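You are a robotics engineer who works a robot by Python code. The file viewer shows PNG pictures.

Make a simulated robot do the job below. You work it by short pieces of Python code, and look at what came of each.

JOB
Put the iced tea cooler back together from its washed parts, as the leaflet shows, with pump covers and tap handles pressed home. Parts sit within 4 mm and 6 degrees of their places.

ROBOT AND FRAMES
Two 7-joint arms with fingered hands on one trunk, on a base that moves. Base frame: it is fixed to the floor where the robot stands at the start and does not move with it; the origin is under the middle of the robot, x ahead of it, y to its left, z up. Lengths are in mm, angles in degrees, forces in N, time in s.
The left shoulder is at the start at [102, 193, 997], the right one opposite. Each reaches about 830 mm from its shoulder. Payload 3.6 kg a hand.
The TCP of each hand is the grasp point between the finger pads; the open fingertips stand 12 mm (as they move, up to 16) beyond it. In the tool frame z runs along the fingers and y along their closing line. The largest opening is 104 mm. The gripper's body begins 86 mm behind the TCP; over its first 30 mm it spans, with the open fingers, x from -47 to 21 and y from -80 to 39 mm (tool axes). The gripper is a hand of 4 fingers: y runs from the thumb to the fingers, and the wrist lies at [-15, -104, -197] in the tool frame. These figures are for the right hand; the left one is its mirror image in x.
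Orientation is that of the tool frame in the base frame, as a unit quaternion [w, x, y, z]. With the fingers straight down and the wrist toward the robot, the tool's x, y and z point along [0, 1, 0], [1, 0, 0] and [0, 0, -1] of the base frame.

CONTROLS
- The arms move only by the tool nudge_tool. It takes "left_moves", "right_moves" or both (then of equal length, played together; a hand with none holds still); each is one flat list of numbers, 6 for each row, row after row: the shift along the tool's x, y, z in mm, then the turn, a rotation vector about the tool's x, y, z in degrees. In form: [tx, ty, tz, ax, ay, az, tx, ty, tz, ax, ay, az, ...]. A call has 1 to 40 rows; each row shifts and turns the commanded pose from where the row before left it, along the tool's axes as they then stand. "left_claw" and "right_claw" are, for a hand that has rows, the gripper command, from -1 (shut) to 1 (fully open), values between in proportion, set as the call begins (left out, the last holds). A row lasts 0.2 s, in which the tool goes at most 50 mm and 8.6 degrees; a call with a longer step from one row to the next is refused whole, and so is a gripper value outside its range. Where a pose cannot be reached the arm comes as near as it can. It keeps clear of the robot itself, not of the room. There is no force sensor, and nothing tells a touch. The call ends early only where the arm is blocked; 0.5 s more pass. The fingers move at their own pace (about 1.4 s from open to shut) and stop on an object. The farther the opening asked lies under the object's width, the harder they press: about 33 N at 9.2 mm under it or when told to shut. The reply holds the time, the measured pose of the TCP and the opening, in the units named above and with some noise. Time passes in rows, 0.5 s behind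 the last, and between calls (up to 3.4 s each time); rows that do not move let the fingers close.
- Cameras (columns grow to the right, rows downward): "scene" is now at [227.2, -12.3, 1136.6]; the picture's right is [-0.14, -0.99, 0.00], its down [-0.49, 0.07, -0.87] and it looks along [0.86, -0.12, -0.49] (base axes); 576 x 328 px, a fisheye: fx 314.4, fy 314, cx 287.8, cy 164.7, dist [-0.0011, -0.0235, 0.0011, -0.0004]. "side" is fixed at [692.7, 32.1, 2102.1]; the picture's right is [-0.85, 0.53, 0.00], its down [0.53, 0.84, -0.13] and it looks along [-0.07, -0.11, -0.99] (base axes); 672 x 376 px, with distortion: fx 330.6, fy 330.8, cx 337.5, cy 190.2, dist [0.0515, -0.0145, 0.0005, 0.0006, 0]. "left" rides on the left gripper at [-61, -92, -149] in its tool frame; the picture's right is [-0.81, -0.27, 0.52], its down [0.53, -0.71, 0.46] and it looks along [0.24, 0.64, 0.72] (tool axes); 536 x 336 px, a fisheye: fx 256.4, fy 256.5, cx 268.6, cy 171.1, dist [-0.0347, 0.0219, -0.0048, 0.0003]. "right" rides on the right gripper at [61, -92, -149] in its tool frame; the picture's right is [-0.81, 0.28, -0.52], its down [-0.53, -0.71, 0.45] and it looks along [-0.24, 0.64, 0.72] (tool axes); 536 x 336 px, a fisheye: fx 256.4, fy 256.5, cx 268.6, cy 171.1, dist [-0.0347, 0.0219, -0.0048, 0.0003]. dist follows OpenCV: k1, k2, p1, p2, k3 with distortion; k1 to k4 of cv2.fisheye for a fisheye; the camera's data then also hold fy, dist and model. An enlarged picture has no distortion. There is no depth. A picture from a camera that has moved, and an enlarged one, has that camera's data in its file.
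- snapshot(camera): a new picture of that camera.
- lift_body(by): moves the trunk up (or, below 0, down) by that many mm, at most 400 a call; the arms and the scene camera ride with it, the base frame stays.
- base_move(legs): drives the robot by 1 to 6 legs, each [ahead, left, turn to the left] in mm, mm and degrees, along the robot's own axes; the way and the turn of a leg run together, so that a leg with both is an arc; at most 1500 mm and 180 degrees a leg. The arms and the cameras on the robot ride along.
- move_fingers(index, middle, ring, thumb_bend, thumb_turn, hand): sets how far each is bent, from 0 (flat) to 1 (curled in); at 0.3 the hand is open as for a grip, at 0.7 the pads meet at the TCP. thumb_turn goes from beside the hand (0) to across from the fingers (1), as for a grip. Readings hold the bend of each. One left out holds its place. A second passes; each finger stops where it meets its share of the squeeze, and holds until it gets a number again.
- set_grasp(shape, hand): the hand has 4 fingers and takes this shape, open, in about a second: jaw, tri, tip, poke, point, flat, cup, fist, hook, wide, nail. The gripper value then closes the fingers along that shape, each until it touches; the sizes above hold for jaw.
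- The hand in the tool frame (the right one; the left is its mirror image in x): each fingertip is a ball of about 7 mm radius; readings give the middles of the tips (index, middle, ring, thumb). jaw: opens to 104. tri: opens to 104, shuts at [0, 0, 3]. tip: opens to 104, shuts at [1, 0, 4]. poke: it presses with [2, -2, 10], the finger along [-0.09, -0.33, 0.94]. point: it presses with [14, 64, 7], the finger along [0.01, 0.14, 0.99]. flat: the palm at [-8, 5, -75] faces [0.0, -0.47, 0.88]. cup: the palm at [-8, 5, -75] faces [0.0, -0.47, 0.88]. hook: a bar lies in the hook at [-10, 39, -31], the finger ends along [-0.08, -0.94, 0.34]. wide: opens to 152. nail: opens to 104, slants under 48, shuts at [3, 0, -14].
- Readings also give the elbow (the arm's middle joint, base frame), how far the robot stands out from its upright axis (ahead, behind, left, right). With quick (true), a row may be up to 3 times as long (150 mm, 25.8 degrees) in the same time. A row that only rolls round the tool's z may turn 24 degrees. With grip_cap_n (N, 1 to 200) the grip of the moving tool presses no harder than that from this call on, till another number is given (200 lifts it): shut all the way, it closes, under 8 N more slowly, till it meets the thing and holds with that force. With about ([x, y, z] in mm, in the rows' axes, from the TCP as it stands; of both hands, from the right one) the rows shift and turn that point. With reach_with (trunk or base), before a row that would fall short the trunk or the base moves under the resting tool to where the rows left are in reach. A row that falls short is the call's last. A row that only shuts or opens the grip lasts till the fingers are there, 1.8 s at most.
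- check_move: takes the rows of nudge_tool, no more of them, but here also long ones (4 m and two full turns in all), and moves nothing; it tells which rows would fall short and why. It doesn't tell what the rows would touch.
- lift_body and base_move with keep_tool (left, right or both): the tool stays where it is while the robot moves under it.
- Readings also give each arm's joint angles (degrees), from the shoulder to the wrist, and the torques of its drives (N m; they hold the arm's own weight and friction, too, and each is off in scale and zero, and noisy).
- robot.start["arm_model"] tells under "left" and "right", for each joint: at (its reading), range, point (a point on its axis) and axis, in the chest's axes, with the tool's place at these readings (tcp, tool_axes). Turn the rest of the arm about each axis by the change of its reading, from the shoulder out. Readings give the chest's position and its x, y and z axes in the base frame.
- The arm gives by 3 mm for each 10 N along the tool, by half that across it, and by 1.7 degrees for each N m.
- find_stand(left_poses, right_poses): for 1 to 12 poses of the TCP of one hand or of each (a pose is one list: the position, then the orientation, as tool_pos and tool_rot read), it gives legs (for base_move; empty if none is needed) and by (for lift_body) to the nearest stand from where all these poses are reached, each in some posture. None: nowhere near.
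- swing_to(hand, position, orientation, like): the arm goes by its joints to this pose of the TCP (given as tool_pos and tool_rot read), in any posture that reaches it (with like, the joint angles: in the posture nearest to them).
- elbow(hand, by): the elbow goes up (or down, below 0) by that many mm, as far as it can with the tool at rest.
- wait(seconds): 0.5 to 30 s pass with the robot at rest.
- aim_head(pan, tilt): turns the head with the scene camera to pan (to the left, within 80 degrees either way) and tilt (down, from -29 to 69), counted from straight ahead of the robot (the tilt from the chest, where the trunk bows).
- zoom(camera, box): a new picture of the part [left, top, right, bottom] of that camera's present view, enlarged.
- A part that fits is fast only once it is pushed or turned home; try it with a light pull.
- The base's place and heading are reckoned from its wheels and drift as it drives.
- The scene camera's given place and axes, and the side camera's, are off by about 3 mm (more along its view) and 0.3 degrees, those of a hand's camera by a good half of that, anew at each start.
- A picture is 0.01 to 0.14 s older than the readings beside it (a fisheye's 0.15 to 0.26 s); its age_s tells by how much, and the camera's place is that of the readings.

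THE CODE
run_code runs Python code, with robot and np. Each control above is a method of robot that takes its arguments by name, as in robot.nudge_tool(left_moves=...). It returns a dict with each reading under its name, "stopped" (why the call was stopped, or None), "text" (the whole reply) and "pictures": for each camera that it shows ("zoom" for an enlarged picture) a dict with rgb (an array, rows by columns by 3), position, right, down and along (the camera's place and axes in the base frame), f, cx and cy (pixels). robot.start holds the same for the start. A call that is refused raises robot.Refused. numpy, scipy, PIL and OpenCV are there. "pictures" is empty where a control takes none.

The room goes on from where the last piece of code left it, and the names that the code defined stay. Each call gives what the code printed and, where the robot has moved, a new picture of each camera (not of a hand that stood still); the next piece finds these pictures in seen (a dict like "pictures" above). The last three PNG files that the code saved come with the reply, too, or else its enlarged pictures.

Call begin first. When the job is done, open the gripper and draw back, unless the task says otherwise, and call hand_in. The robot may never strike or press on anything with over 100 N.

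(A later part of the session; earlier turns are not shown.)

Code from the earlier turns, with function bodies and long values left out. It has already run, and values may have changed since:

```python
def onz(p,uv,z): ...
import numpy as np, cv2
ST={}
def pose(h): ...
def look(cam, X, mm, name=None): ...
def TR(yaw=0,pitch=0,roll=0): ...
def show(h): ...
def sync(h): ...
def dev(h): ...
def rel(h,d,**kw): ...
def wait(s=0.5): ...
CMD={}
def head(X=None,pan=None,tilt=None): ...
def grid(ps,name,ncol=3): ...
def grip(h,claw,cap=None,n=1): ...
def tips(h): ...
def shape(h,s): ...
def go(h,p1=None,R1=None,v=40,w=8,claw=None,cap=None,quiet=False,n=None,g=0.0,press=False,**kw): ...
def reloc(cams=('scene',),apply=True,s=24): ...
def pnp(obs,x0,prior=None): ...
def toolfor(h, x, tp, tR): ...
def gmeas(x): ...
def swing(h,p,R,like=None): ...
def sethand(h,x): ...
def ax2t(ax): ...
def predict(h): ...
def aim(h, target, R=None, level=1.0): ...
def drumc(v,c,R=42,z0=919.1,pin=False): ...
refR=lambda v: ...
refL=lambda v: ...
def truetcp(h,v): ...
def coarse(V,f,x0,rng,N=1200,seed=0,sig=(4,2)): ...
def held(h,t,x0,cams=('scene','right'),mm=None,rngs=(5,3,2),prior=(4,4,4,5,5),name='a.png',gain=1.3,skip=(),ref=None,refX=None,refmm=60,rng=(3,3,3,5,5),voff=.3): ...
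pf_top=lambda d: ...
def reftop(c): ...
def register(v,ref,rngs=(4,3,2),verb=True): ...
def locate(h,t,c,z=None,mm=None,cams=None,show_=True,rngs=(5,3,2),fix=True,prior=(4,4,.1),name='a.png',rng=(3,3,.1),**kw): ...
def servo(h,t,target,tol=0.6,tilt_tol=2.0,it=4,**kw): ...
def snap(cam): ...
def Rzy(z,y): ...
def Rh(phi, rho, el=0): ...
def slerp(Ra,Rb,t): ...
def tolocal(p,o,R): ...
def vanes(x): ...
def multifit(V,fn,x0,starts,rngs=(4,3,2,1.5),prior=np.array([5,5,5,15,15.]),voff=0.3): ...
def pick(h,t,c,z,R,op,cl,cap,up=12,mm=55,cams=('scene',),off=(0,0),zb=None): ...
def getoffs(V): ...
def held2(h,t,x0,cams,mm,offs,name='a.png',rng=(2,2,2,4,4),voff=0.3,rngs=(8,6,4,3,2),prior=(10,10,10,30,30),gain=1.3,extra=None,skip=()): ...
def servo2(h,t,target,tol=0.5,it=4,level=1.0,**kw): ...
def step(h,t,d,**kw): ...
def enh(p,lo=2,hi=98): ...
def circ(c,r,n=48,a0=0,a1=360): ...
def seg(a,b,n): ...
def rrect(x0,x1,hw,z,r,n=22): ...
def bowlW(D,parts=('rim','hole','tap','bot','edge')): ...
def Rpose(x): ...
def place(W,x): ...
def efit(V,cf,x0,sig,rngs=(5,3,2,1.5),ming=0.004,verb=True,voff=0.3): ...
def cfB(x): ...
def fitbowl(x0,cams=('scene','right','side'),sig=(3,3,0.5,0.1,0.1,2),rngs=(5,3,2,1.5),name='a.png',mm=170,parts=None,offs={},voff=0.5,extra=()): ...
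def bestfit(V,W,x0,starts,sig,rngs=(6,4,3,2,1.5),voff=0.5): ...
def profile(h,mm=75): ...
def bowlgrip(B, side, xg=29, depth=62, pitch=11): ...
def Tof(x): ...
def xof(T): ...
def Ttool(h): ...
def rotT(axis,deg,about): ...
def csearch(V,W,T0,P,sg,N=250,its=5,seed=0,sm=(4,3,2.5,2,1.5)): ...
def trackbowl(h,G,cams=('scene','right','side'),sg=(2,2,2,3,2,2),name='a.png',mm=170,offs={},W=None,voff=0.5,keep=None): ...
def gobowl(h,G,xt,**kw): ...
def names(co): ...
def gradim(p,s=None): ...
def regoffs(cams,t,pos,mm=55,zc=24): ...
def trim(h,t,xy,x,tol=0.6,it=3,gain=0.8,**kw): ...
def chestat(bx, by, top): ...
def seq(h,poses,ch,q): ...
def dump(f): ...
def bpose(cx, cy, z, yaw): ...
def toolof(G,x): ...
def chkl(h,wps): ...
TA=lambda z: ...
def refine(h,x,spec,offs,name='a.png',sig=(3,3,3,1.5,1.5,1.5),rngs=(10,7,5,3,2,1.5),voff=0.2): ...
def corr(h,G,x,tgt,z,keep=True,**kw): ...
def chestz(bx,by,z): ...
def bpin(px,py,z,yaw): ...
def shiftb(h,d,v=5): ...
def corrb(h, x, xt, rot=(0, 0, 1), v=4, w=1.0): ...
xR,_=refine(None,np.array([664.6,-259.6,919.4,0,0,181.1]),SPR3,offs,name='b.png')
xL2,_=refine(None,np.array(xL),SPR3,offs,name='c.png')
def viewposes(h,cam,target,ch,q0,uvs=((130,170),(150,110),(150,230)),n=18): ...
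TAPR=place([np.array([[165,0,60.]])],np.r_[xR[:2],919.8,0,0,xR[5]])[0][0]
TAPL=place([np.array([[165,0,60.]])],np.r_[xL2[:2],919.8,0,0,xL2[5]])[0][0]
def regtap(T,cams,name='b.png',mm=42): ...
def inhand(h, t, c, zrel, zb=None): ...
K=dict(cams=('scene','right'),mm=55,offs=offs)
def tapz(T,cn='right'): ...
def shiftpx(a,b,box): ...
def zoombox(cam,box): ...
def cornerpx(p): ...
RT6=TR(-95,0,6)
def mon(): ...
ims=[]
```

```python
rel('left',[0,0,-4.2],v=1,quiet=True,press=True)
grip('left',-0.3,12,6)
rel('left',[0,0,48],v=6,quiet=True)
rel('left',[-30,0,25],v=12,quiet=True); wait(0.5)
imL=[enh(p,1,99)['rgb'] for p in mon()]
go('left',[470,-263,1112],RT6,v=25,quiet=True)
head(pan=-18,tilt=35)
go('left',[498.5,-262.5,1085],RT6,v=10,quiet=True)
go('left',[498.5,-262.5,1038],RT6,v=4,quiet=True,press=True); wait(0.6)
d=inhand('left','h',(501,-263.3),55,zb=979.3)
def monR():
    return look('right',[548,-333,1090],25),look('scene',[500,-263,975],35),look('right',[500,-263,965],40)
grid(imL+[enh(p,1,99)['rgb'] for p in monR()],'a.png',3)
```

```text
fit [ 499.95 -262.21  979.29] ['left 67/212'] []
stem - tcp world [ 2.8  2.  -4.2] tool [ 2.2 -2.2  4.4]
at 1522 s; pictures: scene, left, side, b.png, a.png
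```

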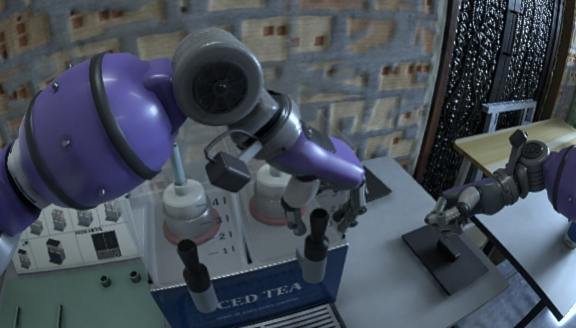

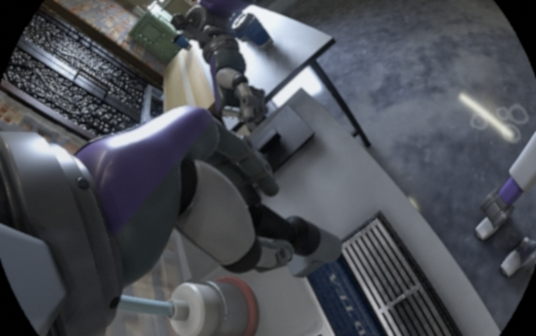

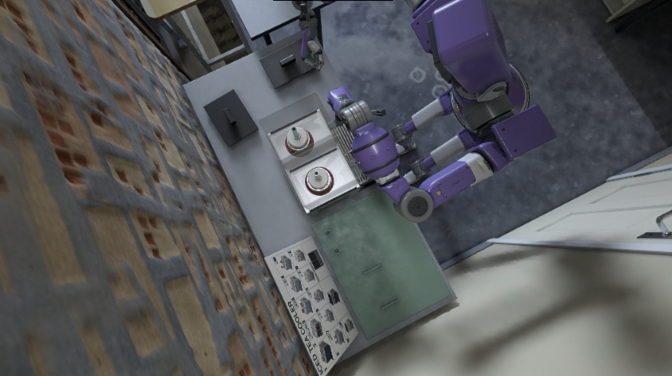

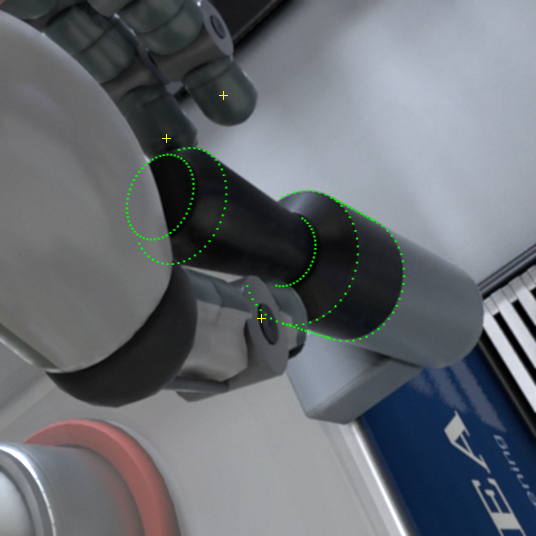

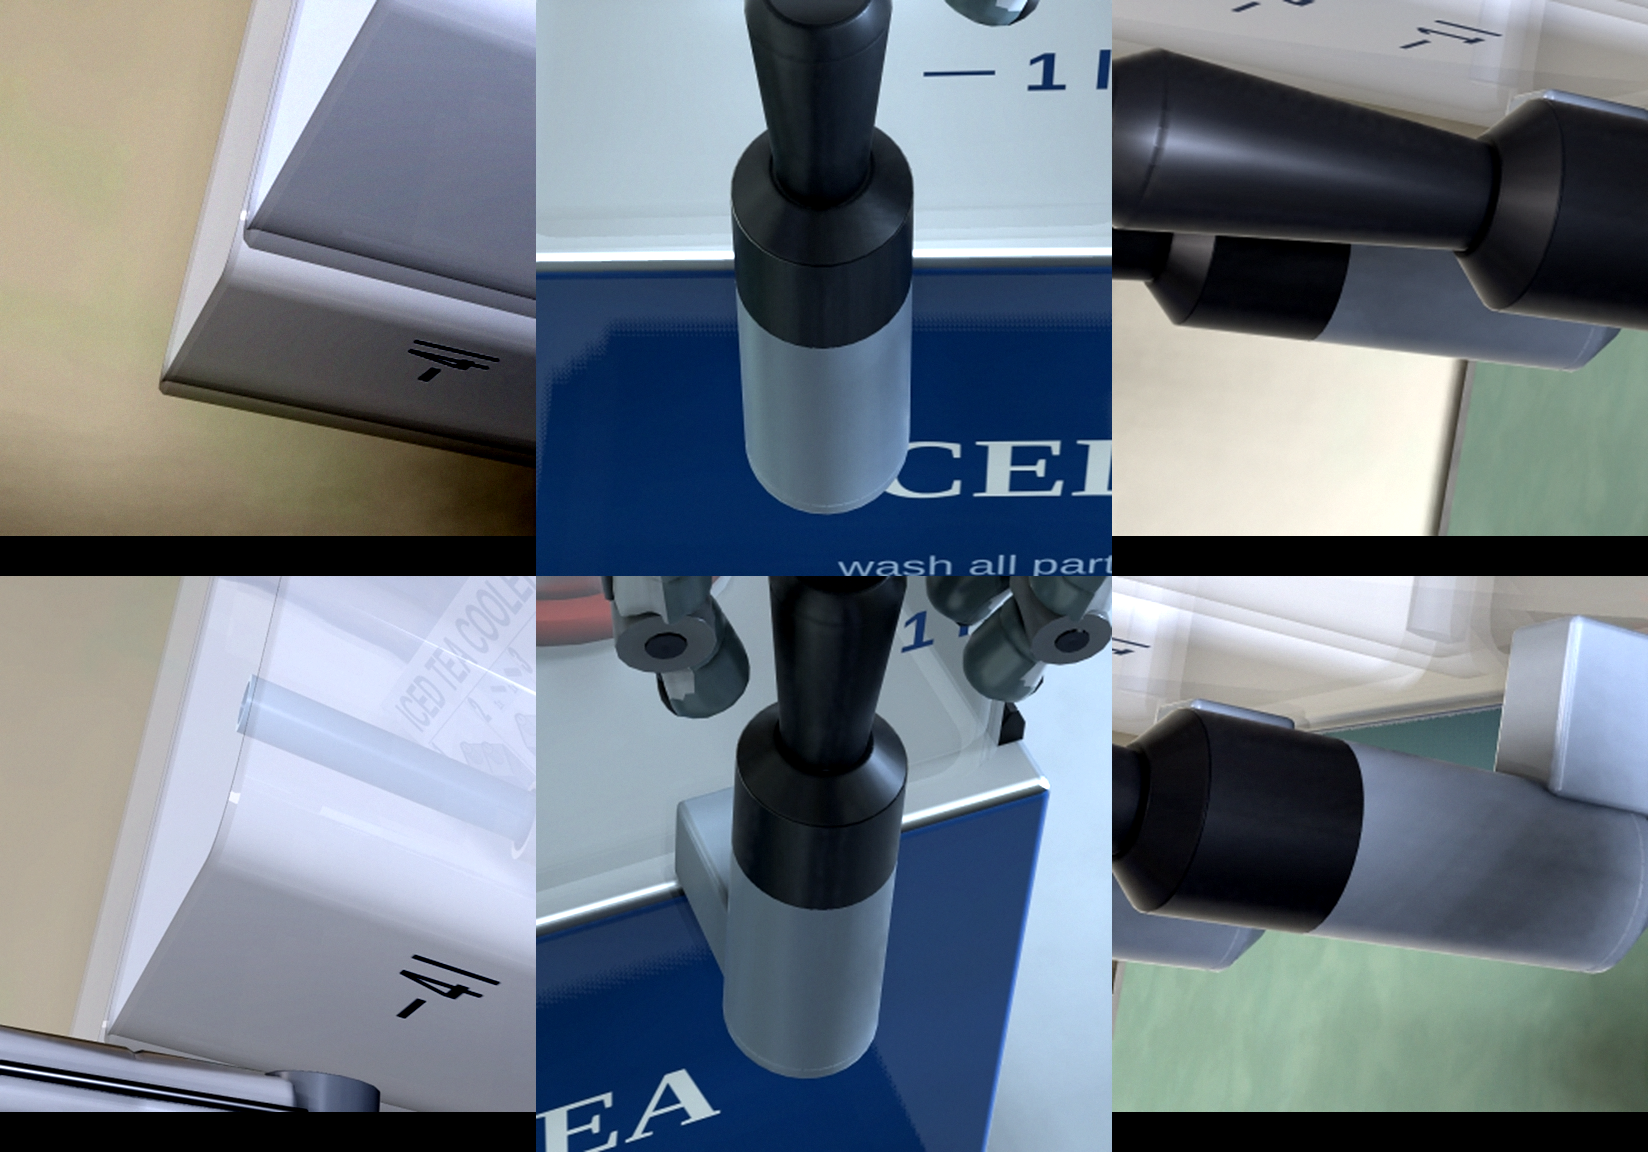

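```python
rel('left',[2.0,1.5,0],v=1,quiet=True,press=True)
grip('left',-1,10,7); wait(0.5)
print('dev',dev('left')[0].round(1),np.round(ST['left_joint torques'],1),tips('left')[[0,1,3]].round(1).tolist())
ims=[]
for dz in (-3.5,3.8,2.4):
    rel('left',[0,0,dz],v=1,quiet=True,press=True); wait(0.5)
    print('dev',dev('left')[0].round(1),np.round(ST['left_joint torques'],1),tips('left')[[0,1,3]].round(1).tolist(),pose('left')[0].round(1))
    ims.append([enh(p,1,99)['rgb'] for p in monR()])
grid(sum(ims,[]),'a.png',3)
```

```text
dev [-2.7 -2.  -0.1] [16.   1.6  7.9  1.3 -0.2  0.7  0.2] [[-8.8, 11.2, 4.3], [8.8, 13.2, 3.6], [-1.8, -15.5, 3.2]]
dev [-0.7 -2.   2.6] [13.8  1.   5.3  0.6 -0.4  0.3  0.1] [[-8.1, 9.8, 3.8], [9.4, 12.4, 3.0], [-1.8, -15.5, 3.2]] [ 499.8 -263.  1037.1]
dev [-1.1 -1.9 -0.7] [15.8  1.6  7.   1.9  0.   0.5  0.2] [[-7.1, 10.9, 3.3], [9.4, 12.4, 3.0], [0.3, -16.3, 2.9]] [ 499.4 -262.9 1037.6]
dev [-1.  -1.7 -0.4] [16.7  1.1  8.3  1.7  0.1  1.   0.2] [[-7.1, 10.9, 3.3], [8.8, 14.3, 3.4], [0.3, -16.3, 2.9]] [ 499.5 -262.7 1040.3]
at 1530 s; pictures: scene, left, side, a.png
```

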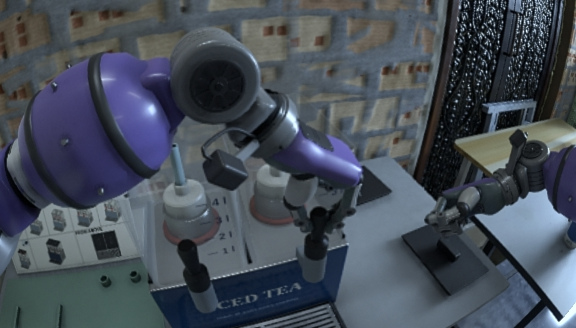

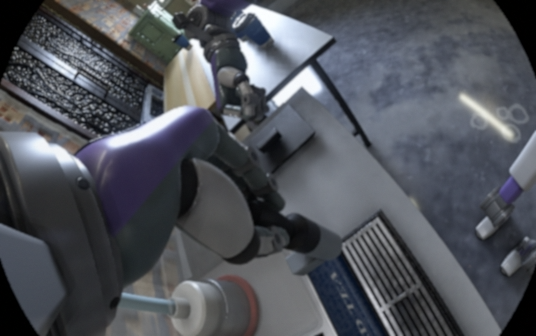

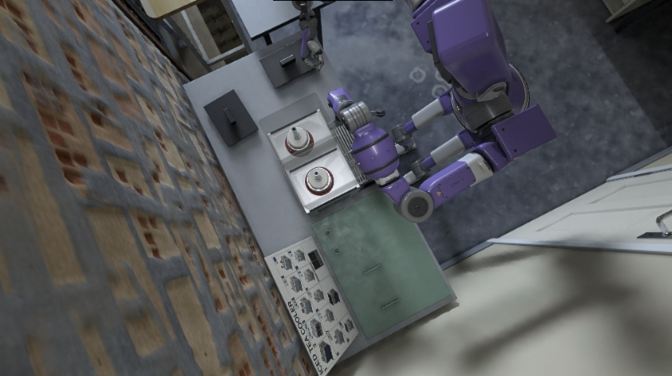

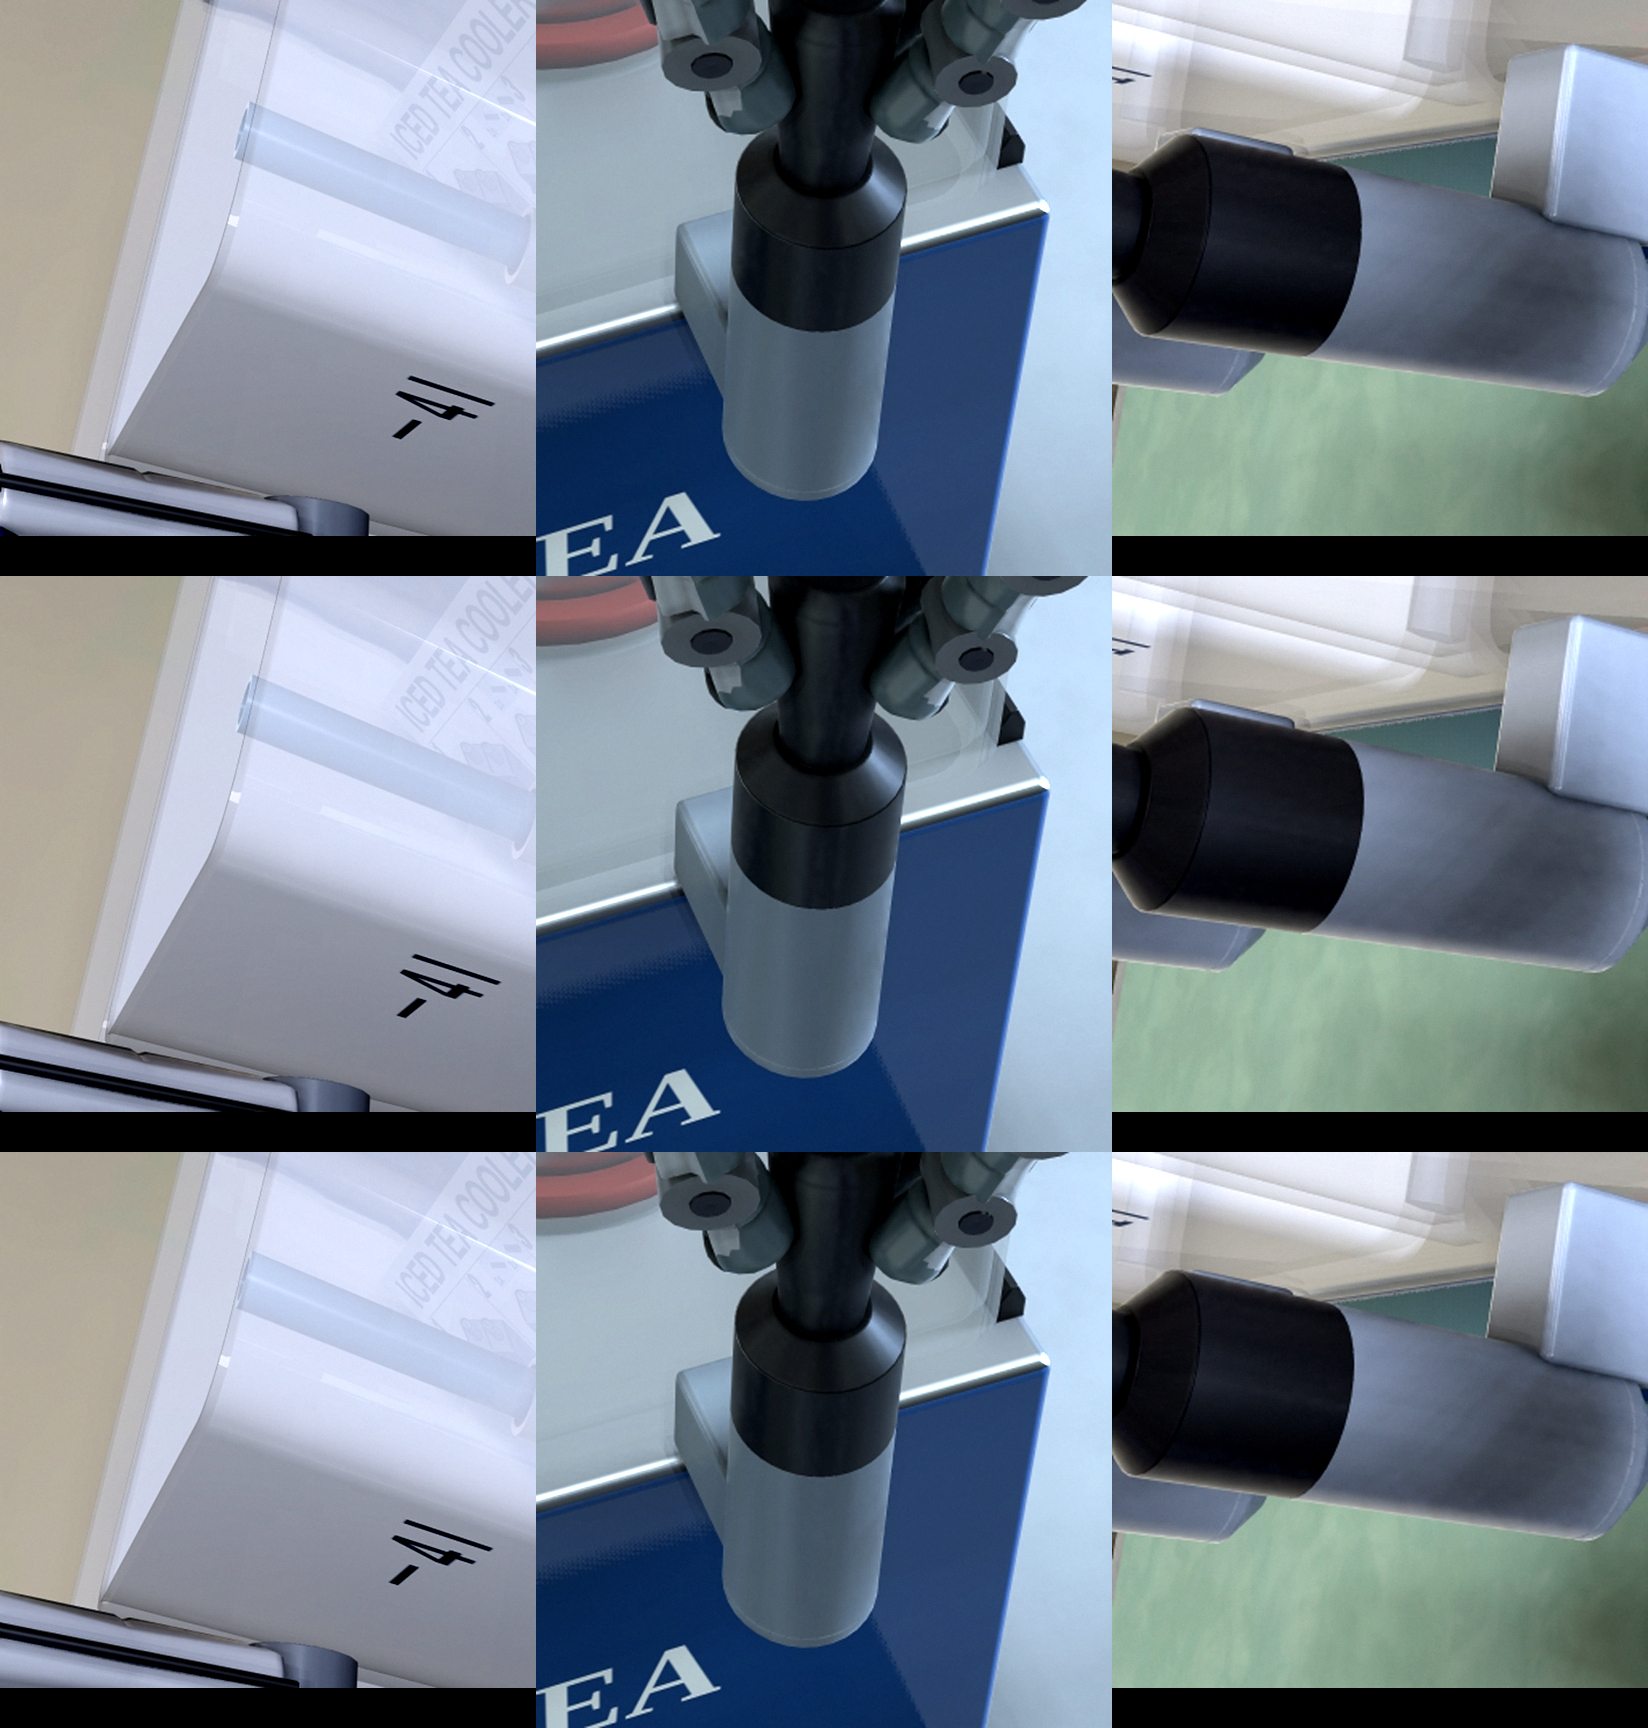

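```python
rel('left',[0,0,-4.0],v=1,quiet=True,press=True)
grip('left',-0.3,10,6)
rel('left',[0,0,48],v=6,quiet=True)
rel('left',[-45,0,35],v=12,quiet=True)
go('left',[430,-20,1130],TR(-80,0,6),v=30,quiet=True)
go('left',[450,150,1100],TR(-60,-10,0),v=30,quiet=True); show('left')
head(pan=-8,tilt=30); wait(0.6); reloc()
res={}
for nm,pin,x0 in (('L',[663.6,-99.0,969.2],xL2),('R',[665.2,-259.1,969.2],xR)):
    o=regoffs(('scene','side'),'cov',pin)
    sp=[('scene',(164,0,20),45),('scene',(0,0,4),70),('scene',(30,0,100),150),('side',(0,0,4),70),('side',(30,0,100),150)]
    res[nm],_=refine(None,np.r_[x0[:2],920.5,0,0,x0[5]],sp,o,name=nm+'.png',sig=(3,3,1,0.3,0.3,1.5),rngs=(5,3,2,1.5))
```

```text
left p [ 449.8  149.6 1099.7] ypr [-60.14 -10.24   0.15] w 36.3 elb [ 142.  397. 1201.] q [95, 97, -49, 125, 127, -62, -32]
reloc [-0.4  -0.86  0.02 -0.06] [('scene', 96), ('scene', 22)] med px 0.04
fit [663.27 -99.34 969.75  -0.    -0.  ] ['scene 156/348'] []
fit [ 662.89 -100.01  967.75   -0.     -0.  ] ['side 221/400'] []
{'scene': array([-0.14,  0.31, -0.13]), 'side': array([ 0.67,  0.73, -0.14])}
efit [661.95 -99.28 921.38  -0.14  -0.12 181.52] [36, 26, 141, 87, 183] / 342 [-0.1  0.  -0.1 -0.  -0.1 -0.1 -0.  -0.   0.2  0.   0.1 -0.   0.1 -0.1  0. ]
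 corner z [921.3 921.7 920.9 921.4]
fit [ 664.88 -259.28  969.79   -0.      0.  ] ['scene 178/346'] []
fit [ 664.4  -260.32  966.86    0.      0.  ] ['side 212/402'] []
{'scene': array([-0.09,  0.32, -0.23]), 'side': array([ 0.75,  0.44, -0.15])}
efit [ 665.11 -258.62  921.83    0.05   -0.26  181.45] [28, 50, 199, 65, 175] / 342 [ 0.   0.  -0.  -0.1  0.1 -0.1 -0.1  0.   0.1  0.   0.1 -0.   0.1 -0.2  0.1]
 corner z [921.2 922.2 921.3 922.3]
at 1543 s; pictures: scene, left, side, L.png, R.png
```

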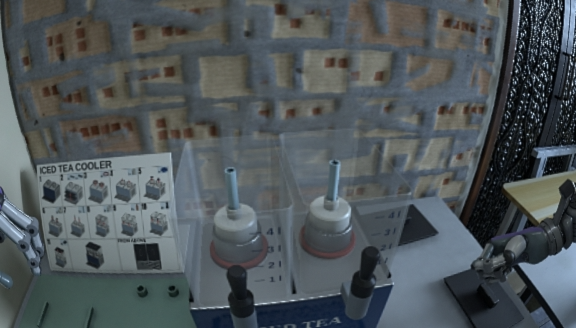

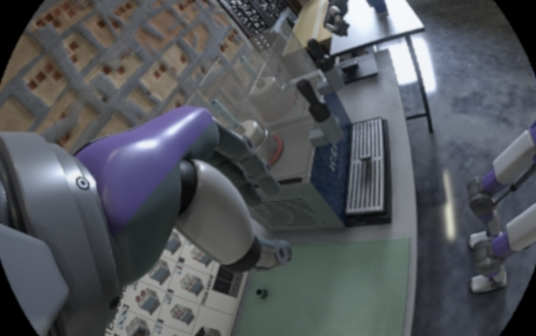

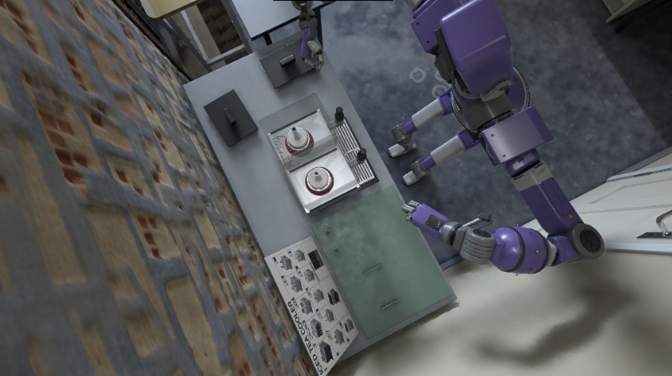

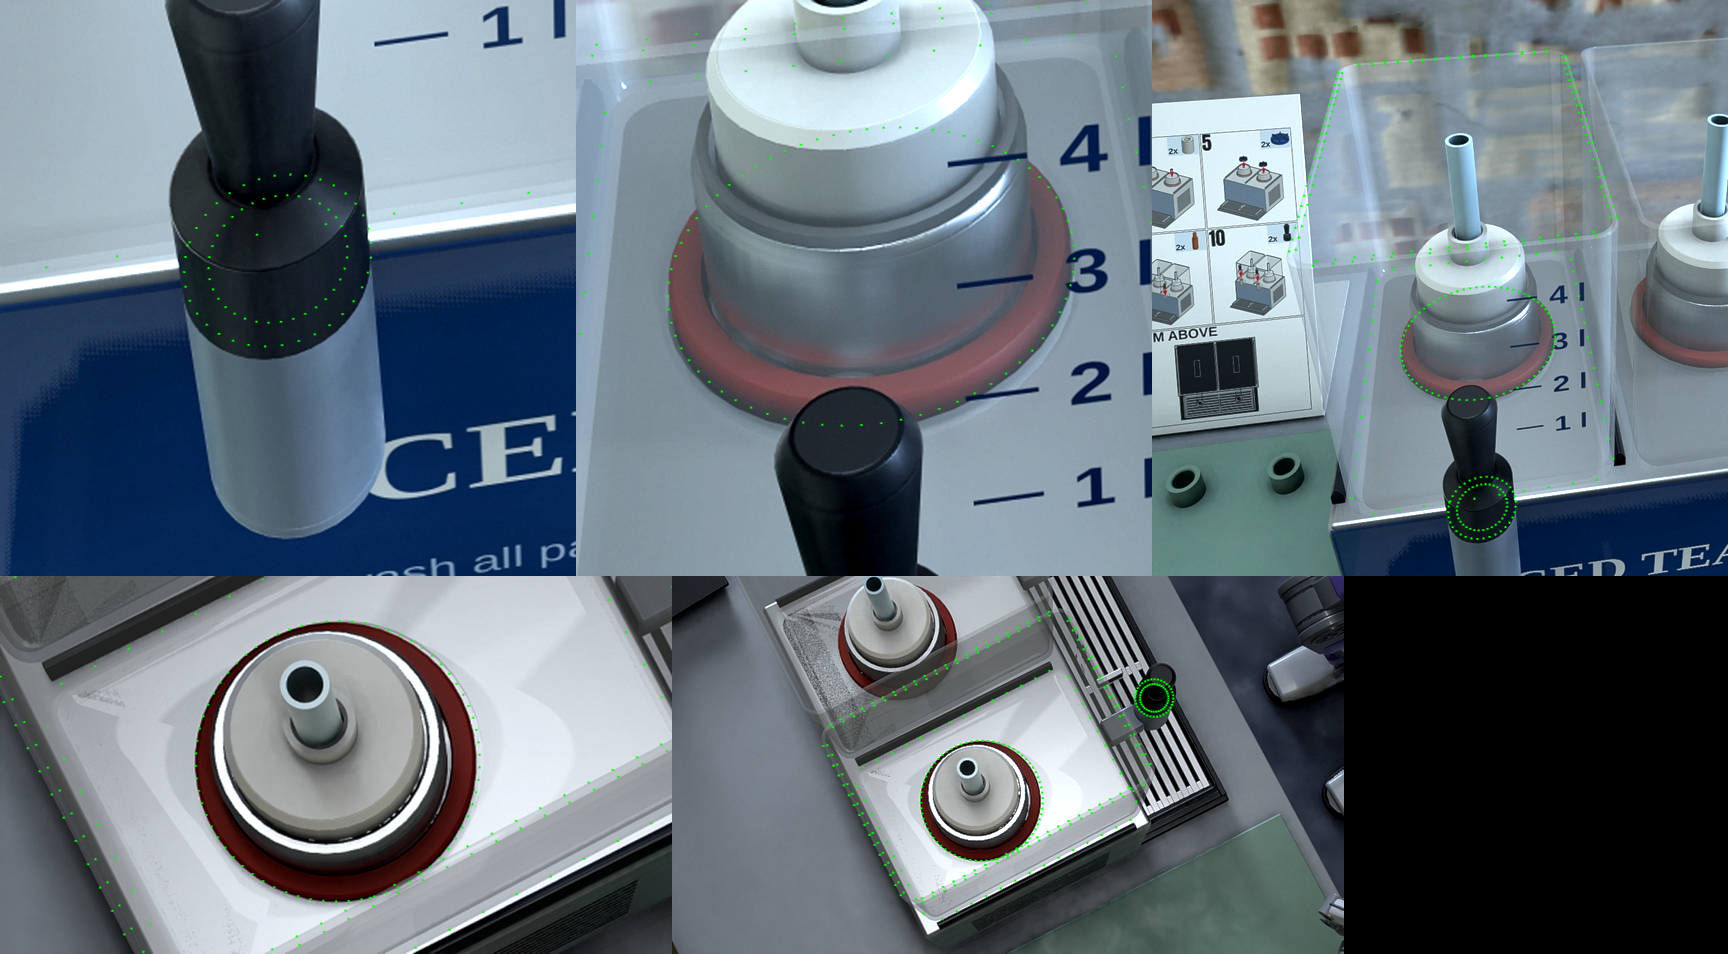

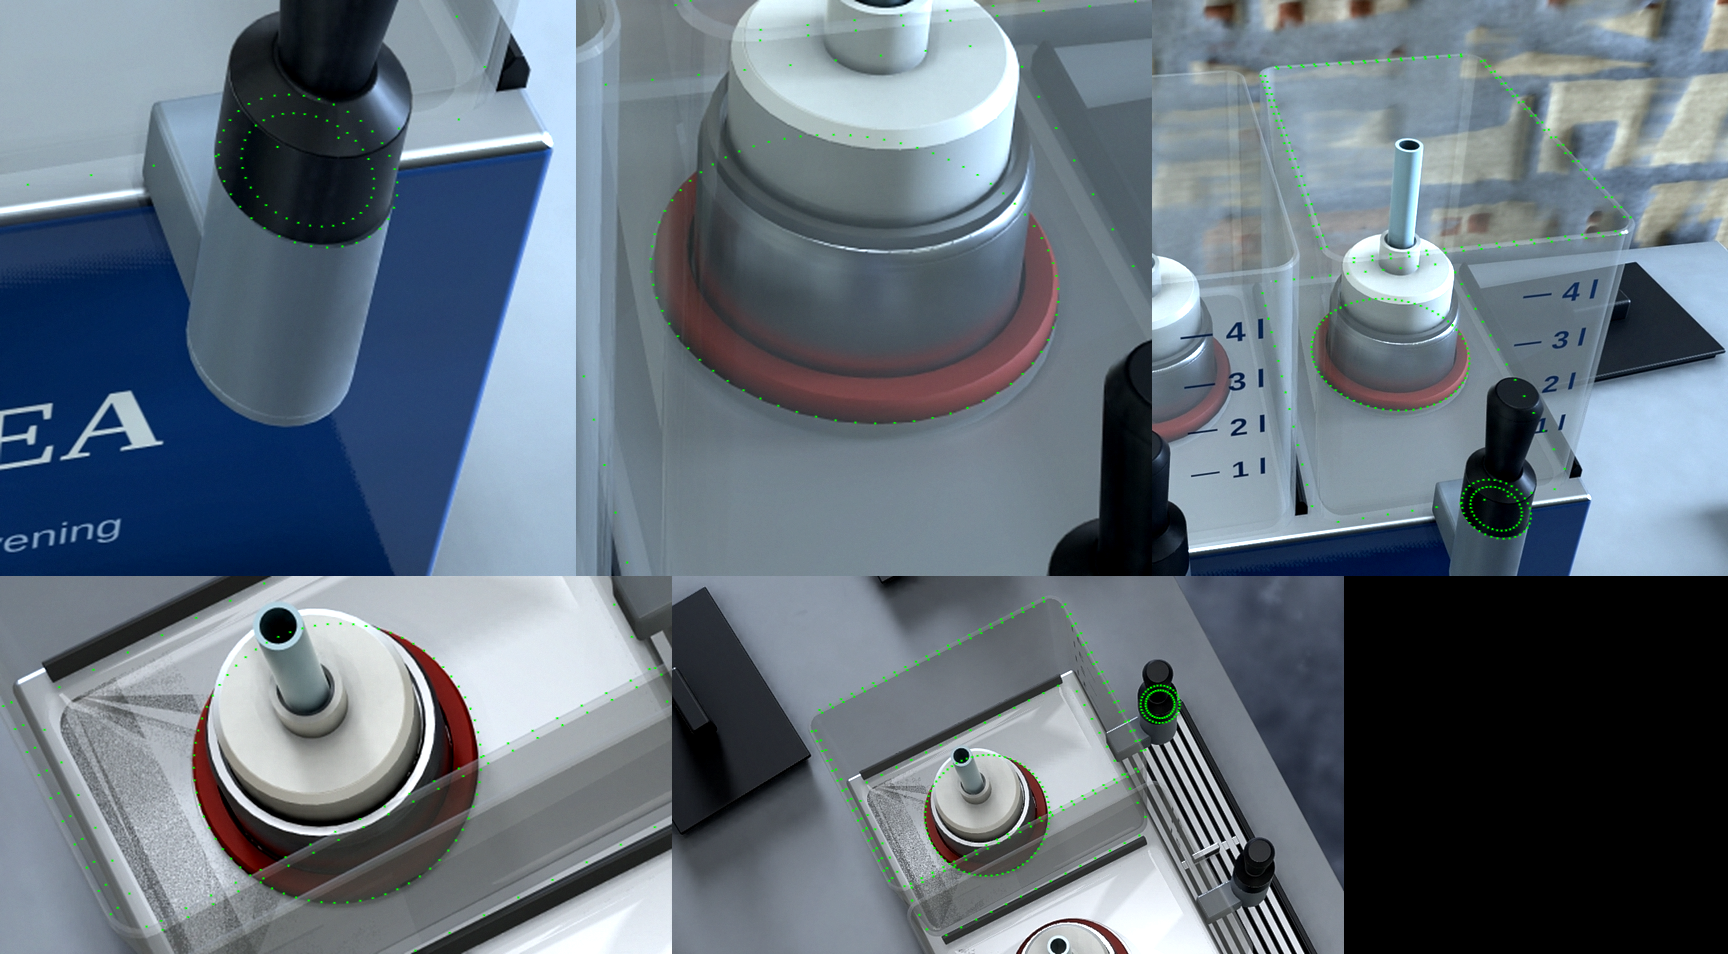

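```python
V=[look('side',[548,-20,925],22),look('side',[548,-180,925],22),look('side',[548,-340,925],22),look('side',[748,-20,925],22),look('side',[748,-180,925],22),look('side',[748,-340,925],22)]
grid([enh(p,1,99)['rgb'] for p in V],'a.png',3)
V2=[look('scene',[548,-20,925],22),look('scene',[548,-180,925],22),look('scene',[548,-340,925],22)]
grid([enh(p,1,99)['rgb'] for p in V2],'b.png',3)
```

```text
at 1543 s; pictures: a.png, b.png
```

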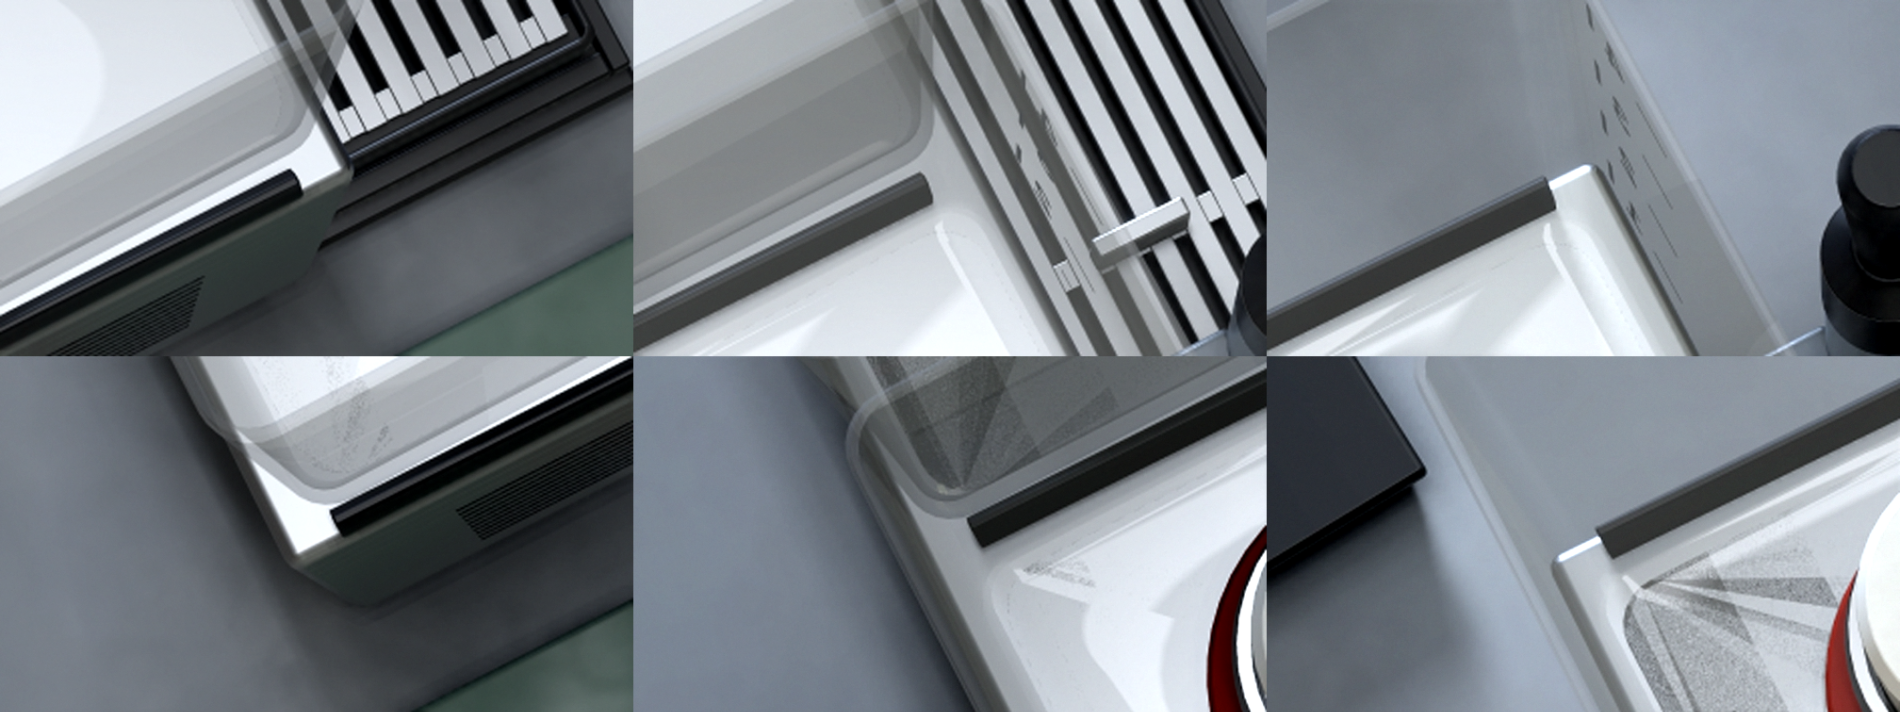

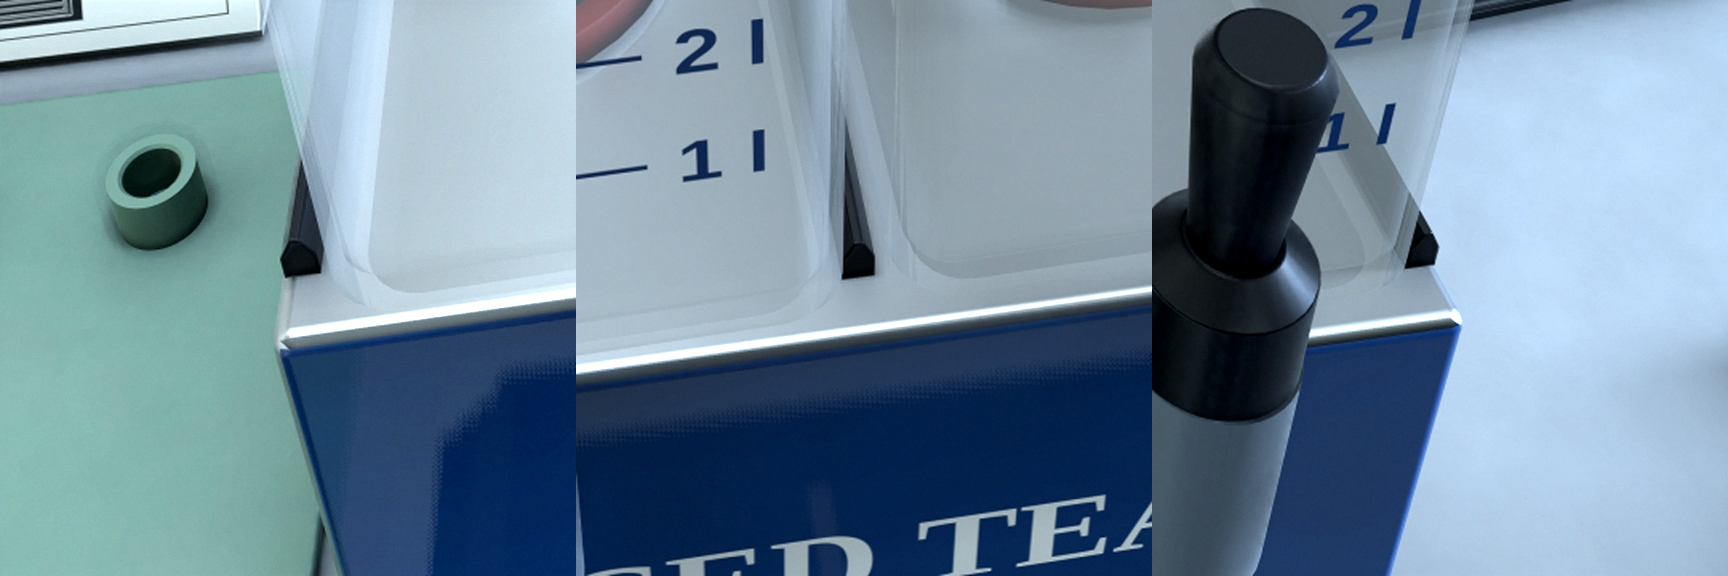

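```python
F=[onz(p,uv,919.3) for p,uv in zip(V2,[(302,274),(282,276),(269,266)])]
print(np.round(F,1), np.degrees(np.arctan2(F[2][0]-F[0][0],F[0][1]-F[2][1])))
S=[onz(p,uv,919.3) for p,uv in zip(V,[(303,193),(301,202),(290,209),(343,177),(349,190),(346,201)])]
print(np.round(S,1))
for i in range(3): print(np.degrees(np.arctan2(S[i+3][1]-S[i][1],S[i+3][0]-S[i][0])))
def handles():
    out=[]
    for T,nm in ((TAPL,'L'),(TAPR,'R')):
        x,_=held2('left','h',[T[0],T[1],979.3,0,0],cams=('scene','side'),mm=55,offs={'side':np.array([0.7,0.55,-0.15])},rng=(2,2,.3,.1,.1),prior=(5,5,.3,.2,.2),name=nm+'.png'); out.append(x)
    return out
hL,hR=handles()
```

```text
[[ 553.1  -20.2  919.3]
 [ 554.7 -180.6  919.3]
 [ 556.2 -341.1  919.3]] 0.5496380311516109
[[ 554.   -22.3  919.3]
 [ 555.8 -181.7  919.3]
 [ 557.5 -341.7  919.3]
 [ 745.   -20.8  919.3]
 [ 746.7 -180.3  919.3]
 [ 748.  -340.4  919.3]]
0.43115855511367973
0.4263028994979331
0.37094429260826817
fit [ 496.17 -103.4   979.16   -0.07    0.03] ['scene 111/217', 'side 128/224'] [ 0.   0.   0.  -0.  -0.1  0. ]
fit [ 501.98 -263.36  979.15   -0.13    0.01] ['scene 101/227', 'side 128/228'] [-0.   0.  -0.   0.  -0.3  0.1]
at 1543 s; pictures: L.png, R.png
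```

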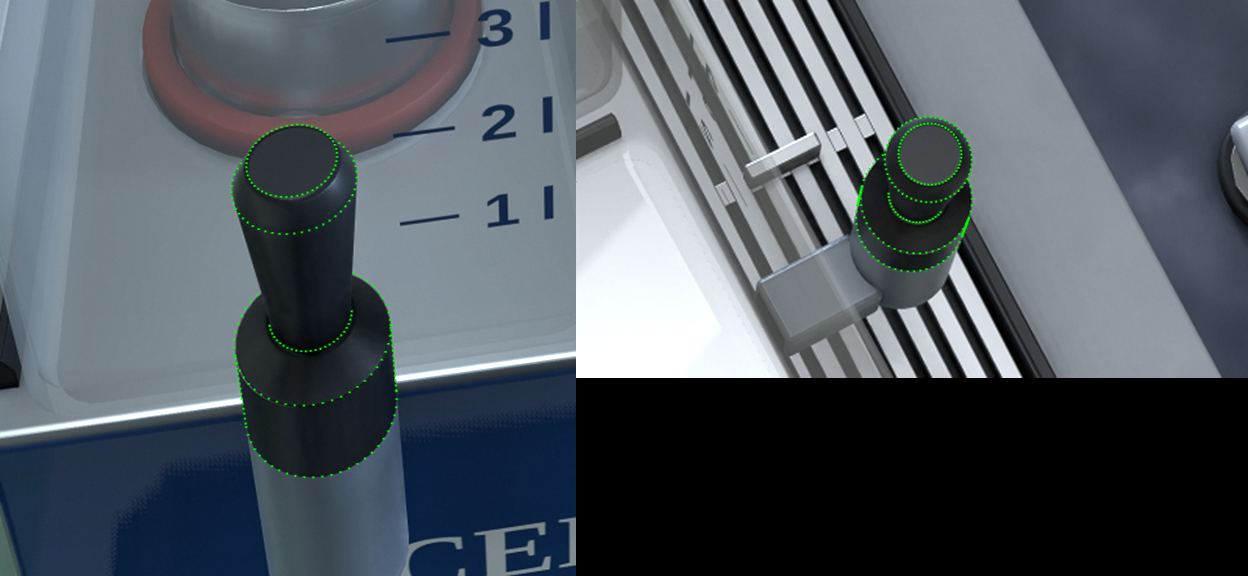

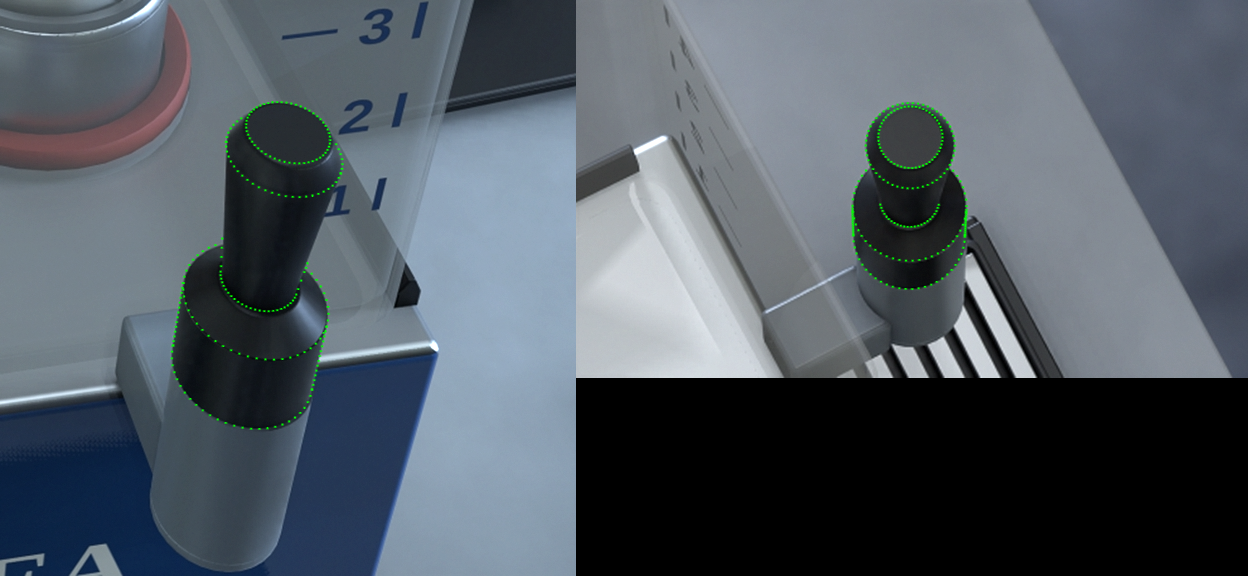

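```python
sync('right')
go('right',CMD['right'][0]+[-20,-20,0],v=20,quiet=True)
shape('right','poke'); tp_=tips('right'); print(tp_.round(1).tolist()); BALL=tp_[0].copy()
RN=TR(62,55,0); RN2=TR(42,55,0)
def tcpfor(ball,R): return np.array(ball,float)-R@BALL
nR=np.array([0.15,-0.99,0]); nL=np.array([-0.68,-0.73,0])
cR=np.r_[hR[:2],955]; cL=np.r_[hL[:2],955]
wps=[(tcpfor(cR+nR*90+[-30,0,15],RN),RN),(tcpfor(cR+nR*32,RN),RN),(tcpfor(cR+nR*18,RN),RN),(tcpfor(cR+[-70,-60,0],RN),RN),(tcpfor(cL+nL*110,RN2),RN2),(tcpfor(cL+nL*18,RN2),RN2)]
print(chkl('right',wps))
q=seq('right',wps,None,np.array(ST['right_joint angles']))
```

```text
[[1.4, 5.3, 3.5], [-8.4, -3.4, -40.8], [-24.9, -7.4, -52.2], [12.5, -0.1, -38.9]]
every row is in reach
   [ 487. -353.  976.] [ 115.   46.  -87.  108.   89. -110.   -0.] err 0.0 0.0 elb [ 385. -510. 1167.] wr [ 548. -271. 1175.]
   [ 508. -296.  961.] [ 114.   35.  -88.  100.   88. -109.    3.] err 0.0 0.0 elb [ 419. -461. 1159.] wr [ 569. -213. 1160.]
   [ 506. -282.  961.] [ 114.   33.  -88.   99.   88. -109.    5.] err 0.0 0.0 elb [ 425. -451. 1158.] wr [ 567. -199. 1160.]
   [ 433. -324.  961.] [ 113.   46.  -87.  120.   90. -109.   12.] err 0.0 0.0 elb [ 385. -509. 1157.] wr [ 494. -241. 1160.]
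   [ 422. -185.  961.] [ 112.   24.  -87.  108.   98. -106.   43.] err 0.0 0.0 elb [ 442. -410. 1149.] wr [ 508. -128. 1160.]
   [ 485. -118.  961.] [ 113.    9.  -87.   83.   95. -107.   33.] err 0.0 0.0 elb [ 459. -328. 1155.] wr [ 570.  -61. 1160.]
at 1545 s; pictures: scene, right, side
```

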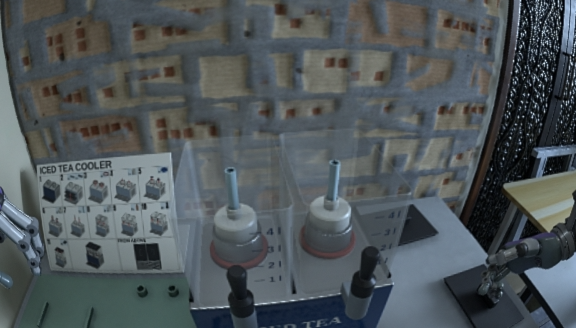

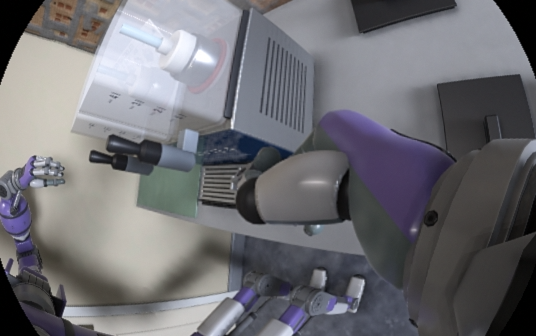

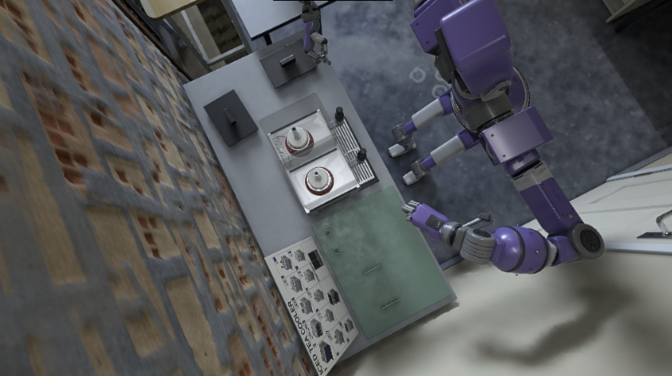

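```python
RN=TR(62,-50,0); RN2=TR(45,-50,0)
wps=[(tcpfor(cR+nR*110+[-40,0,15],RN),RN),(tcpfor(cR+nR*32,RN),RN),(tcpfor(cR+nR*18,RN),RN),(tcpfor(cR+[-80,-60,0],RN),RN),(tcpfor(cL+nL*110,RN2),RN2),(tcpfor(cL+nL*18,RN2),RN2)]
print(chkl('right',wps))
q=seq('right',wps,None,np.array(ST['right_joint angles']))
show('right')
```

```text
right hand would fall short: row 1, 2, 3, 4, 5, 6 (row 1: joint 3, 5 at its end (1 is at the shoulder); short by 18.0 mm and 19.0 degrees; another posture of the arm reaches the last pose; with reach_with the robot looks for a place from which the rows are in reach)
   [ 477. -378.  968.] [ 156.  109. -146.  114.  163.  -47. -100.] err 10.0 4.5 elb [  95. -606. 1103.] wr [ 374. -573. 1036.]
   [ 505. -301.  953.] [ 151.   96. -146.  126.  163.  -23.  -97.] err 26.5 12.4 elb [ 145. -618. 1146.] wr [ 390. -490. 1061.]
   [ 503. -287.  953.] [ 151.   95. -146.  128.  163.  -20.  -97.] err 27.5 12.9 elb [ 152. -618. 1151.] wr [ 388. -476. 1064.]
   [ 420. -329.  953.] [ 148.  114. -146.  125.  163.  -42. -107.] err 4.6 2.0 elb [  60. -596. 1098.] wr [ 327. -528. 1010.]
   [ 418. -189.  953.] [ 143.   92. -146.  143.  163.   -4.  -96.] err 44.1 18.9 elb [ 159. -618. 1156.] wr [ 338. -412. 1060.]
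   [ 481. -122.  953.] [ 104.   56. -123.  140.  126.   50.  -67.] err 0.0 0.0 elb [ 332. -552. 1115.] wr [ 337. -287. 1000.]
right p [ 439.7 -468.7  976.1] ypr [14.26 32.59 71.28] w 0.0 elb [ 161. -617. 1176.] q [76, 92, -69, 88, 153, -74, 4]
at 1545 s; pictures: scene, side
```

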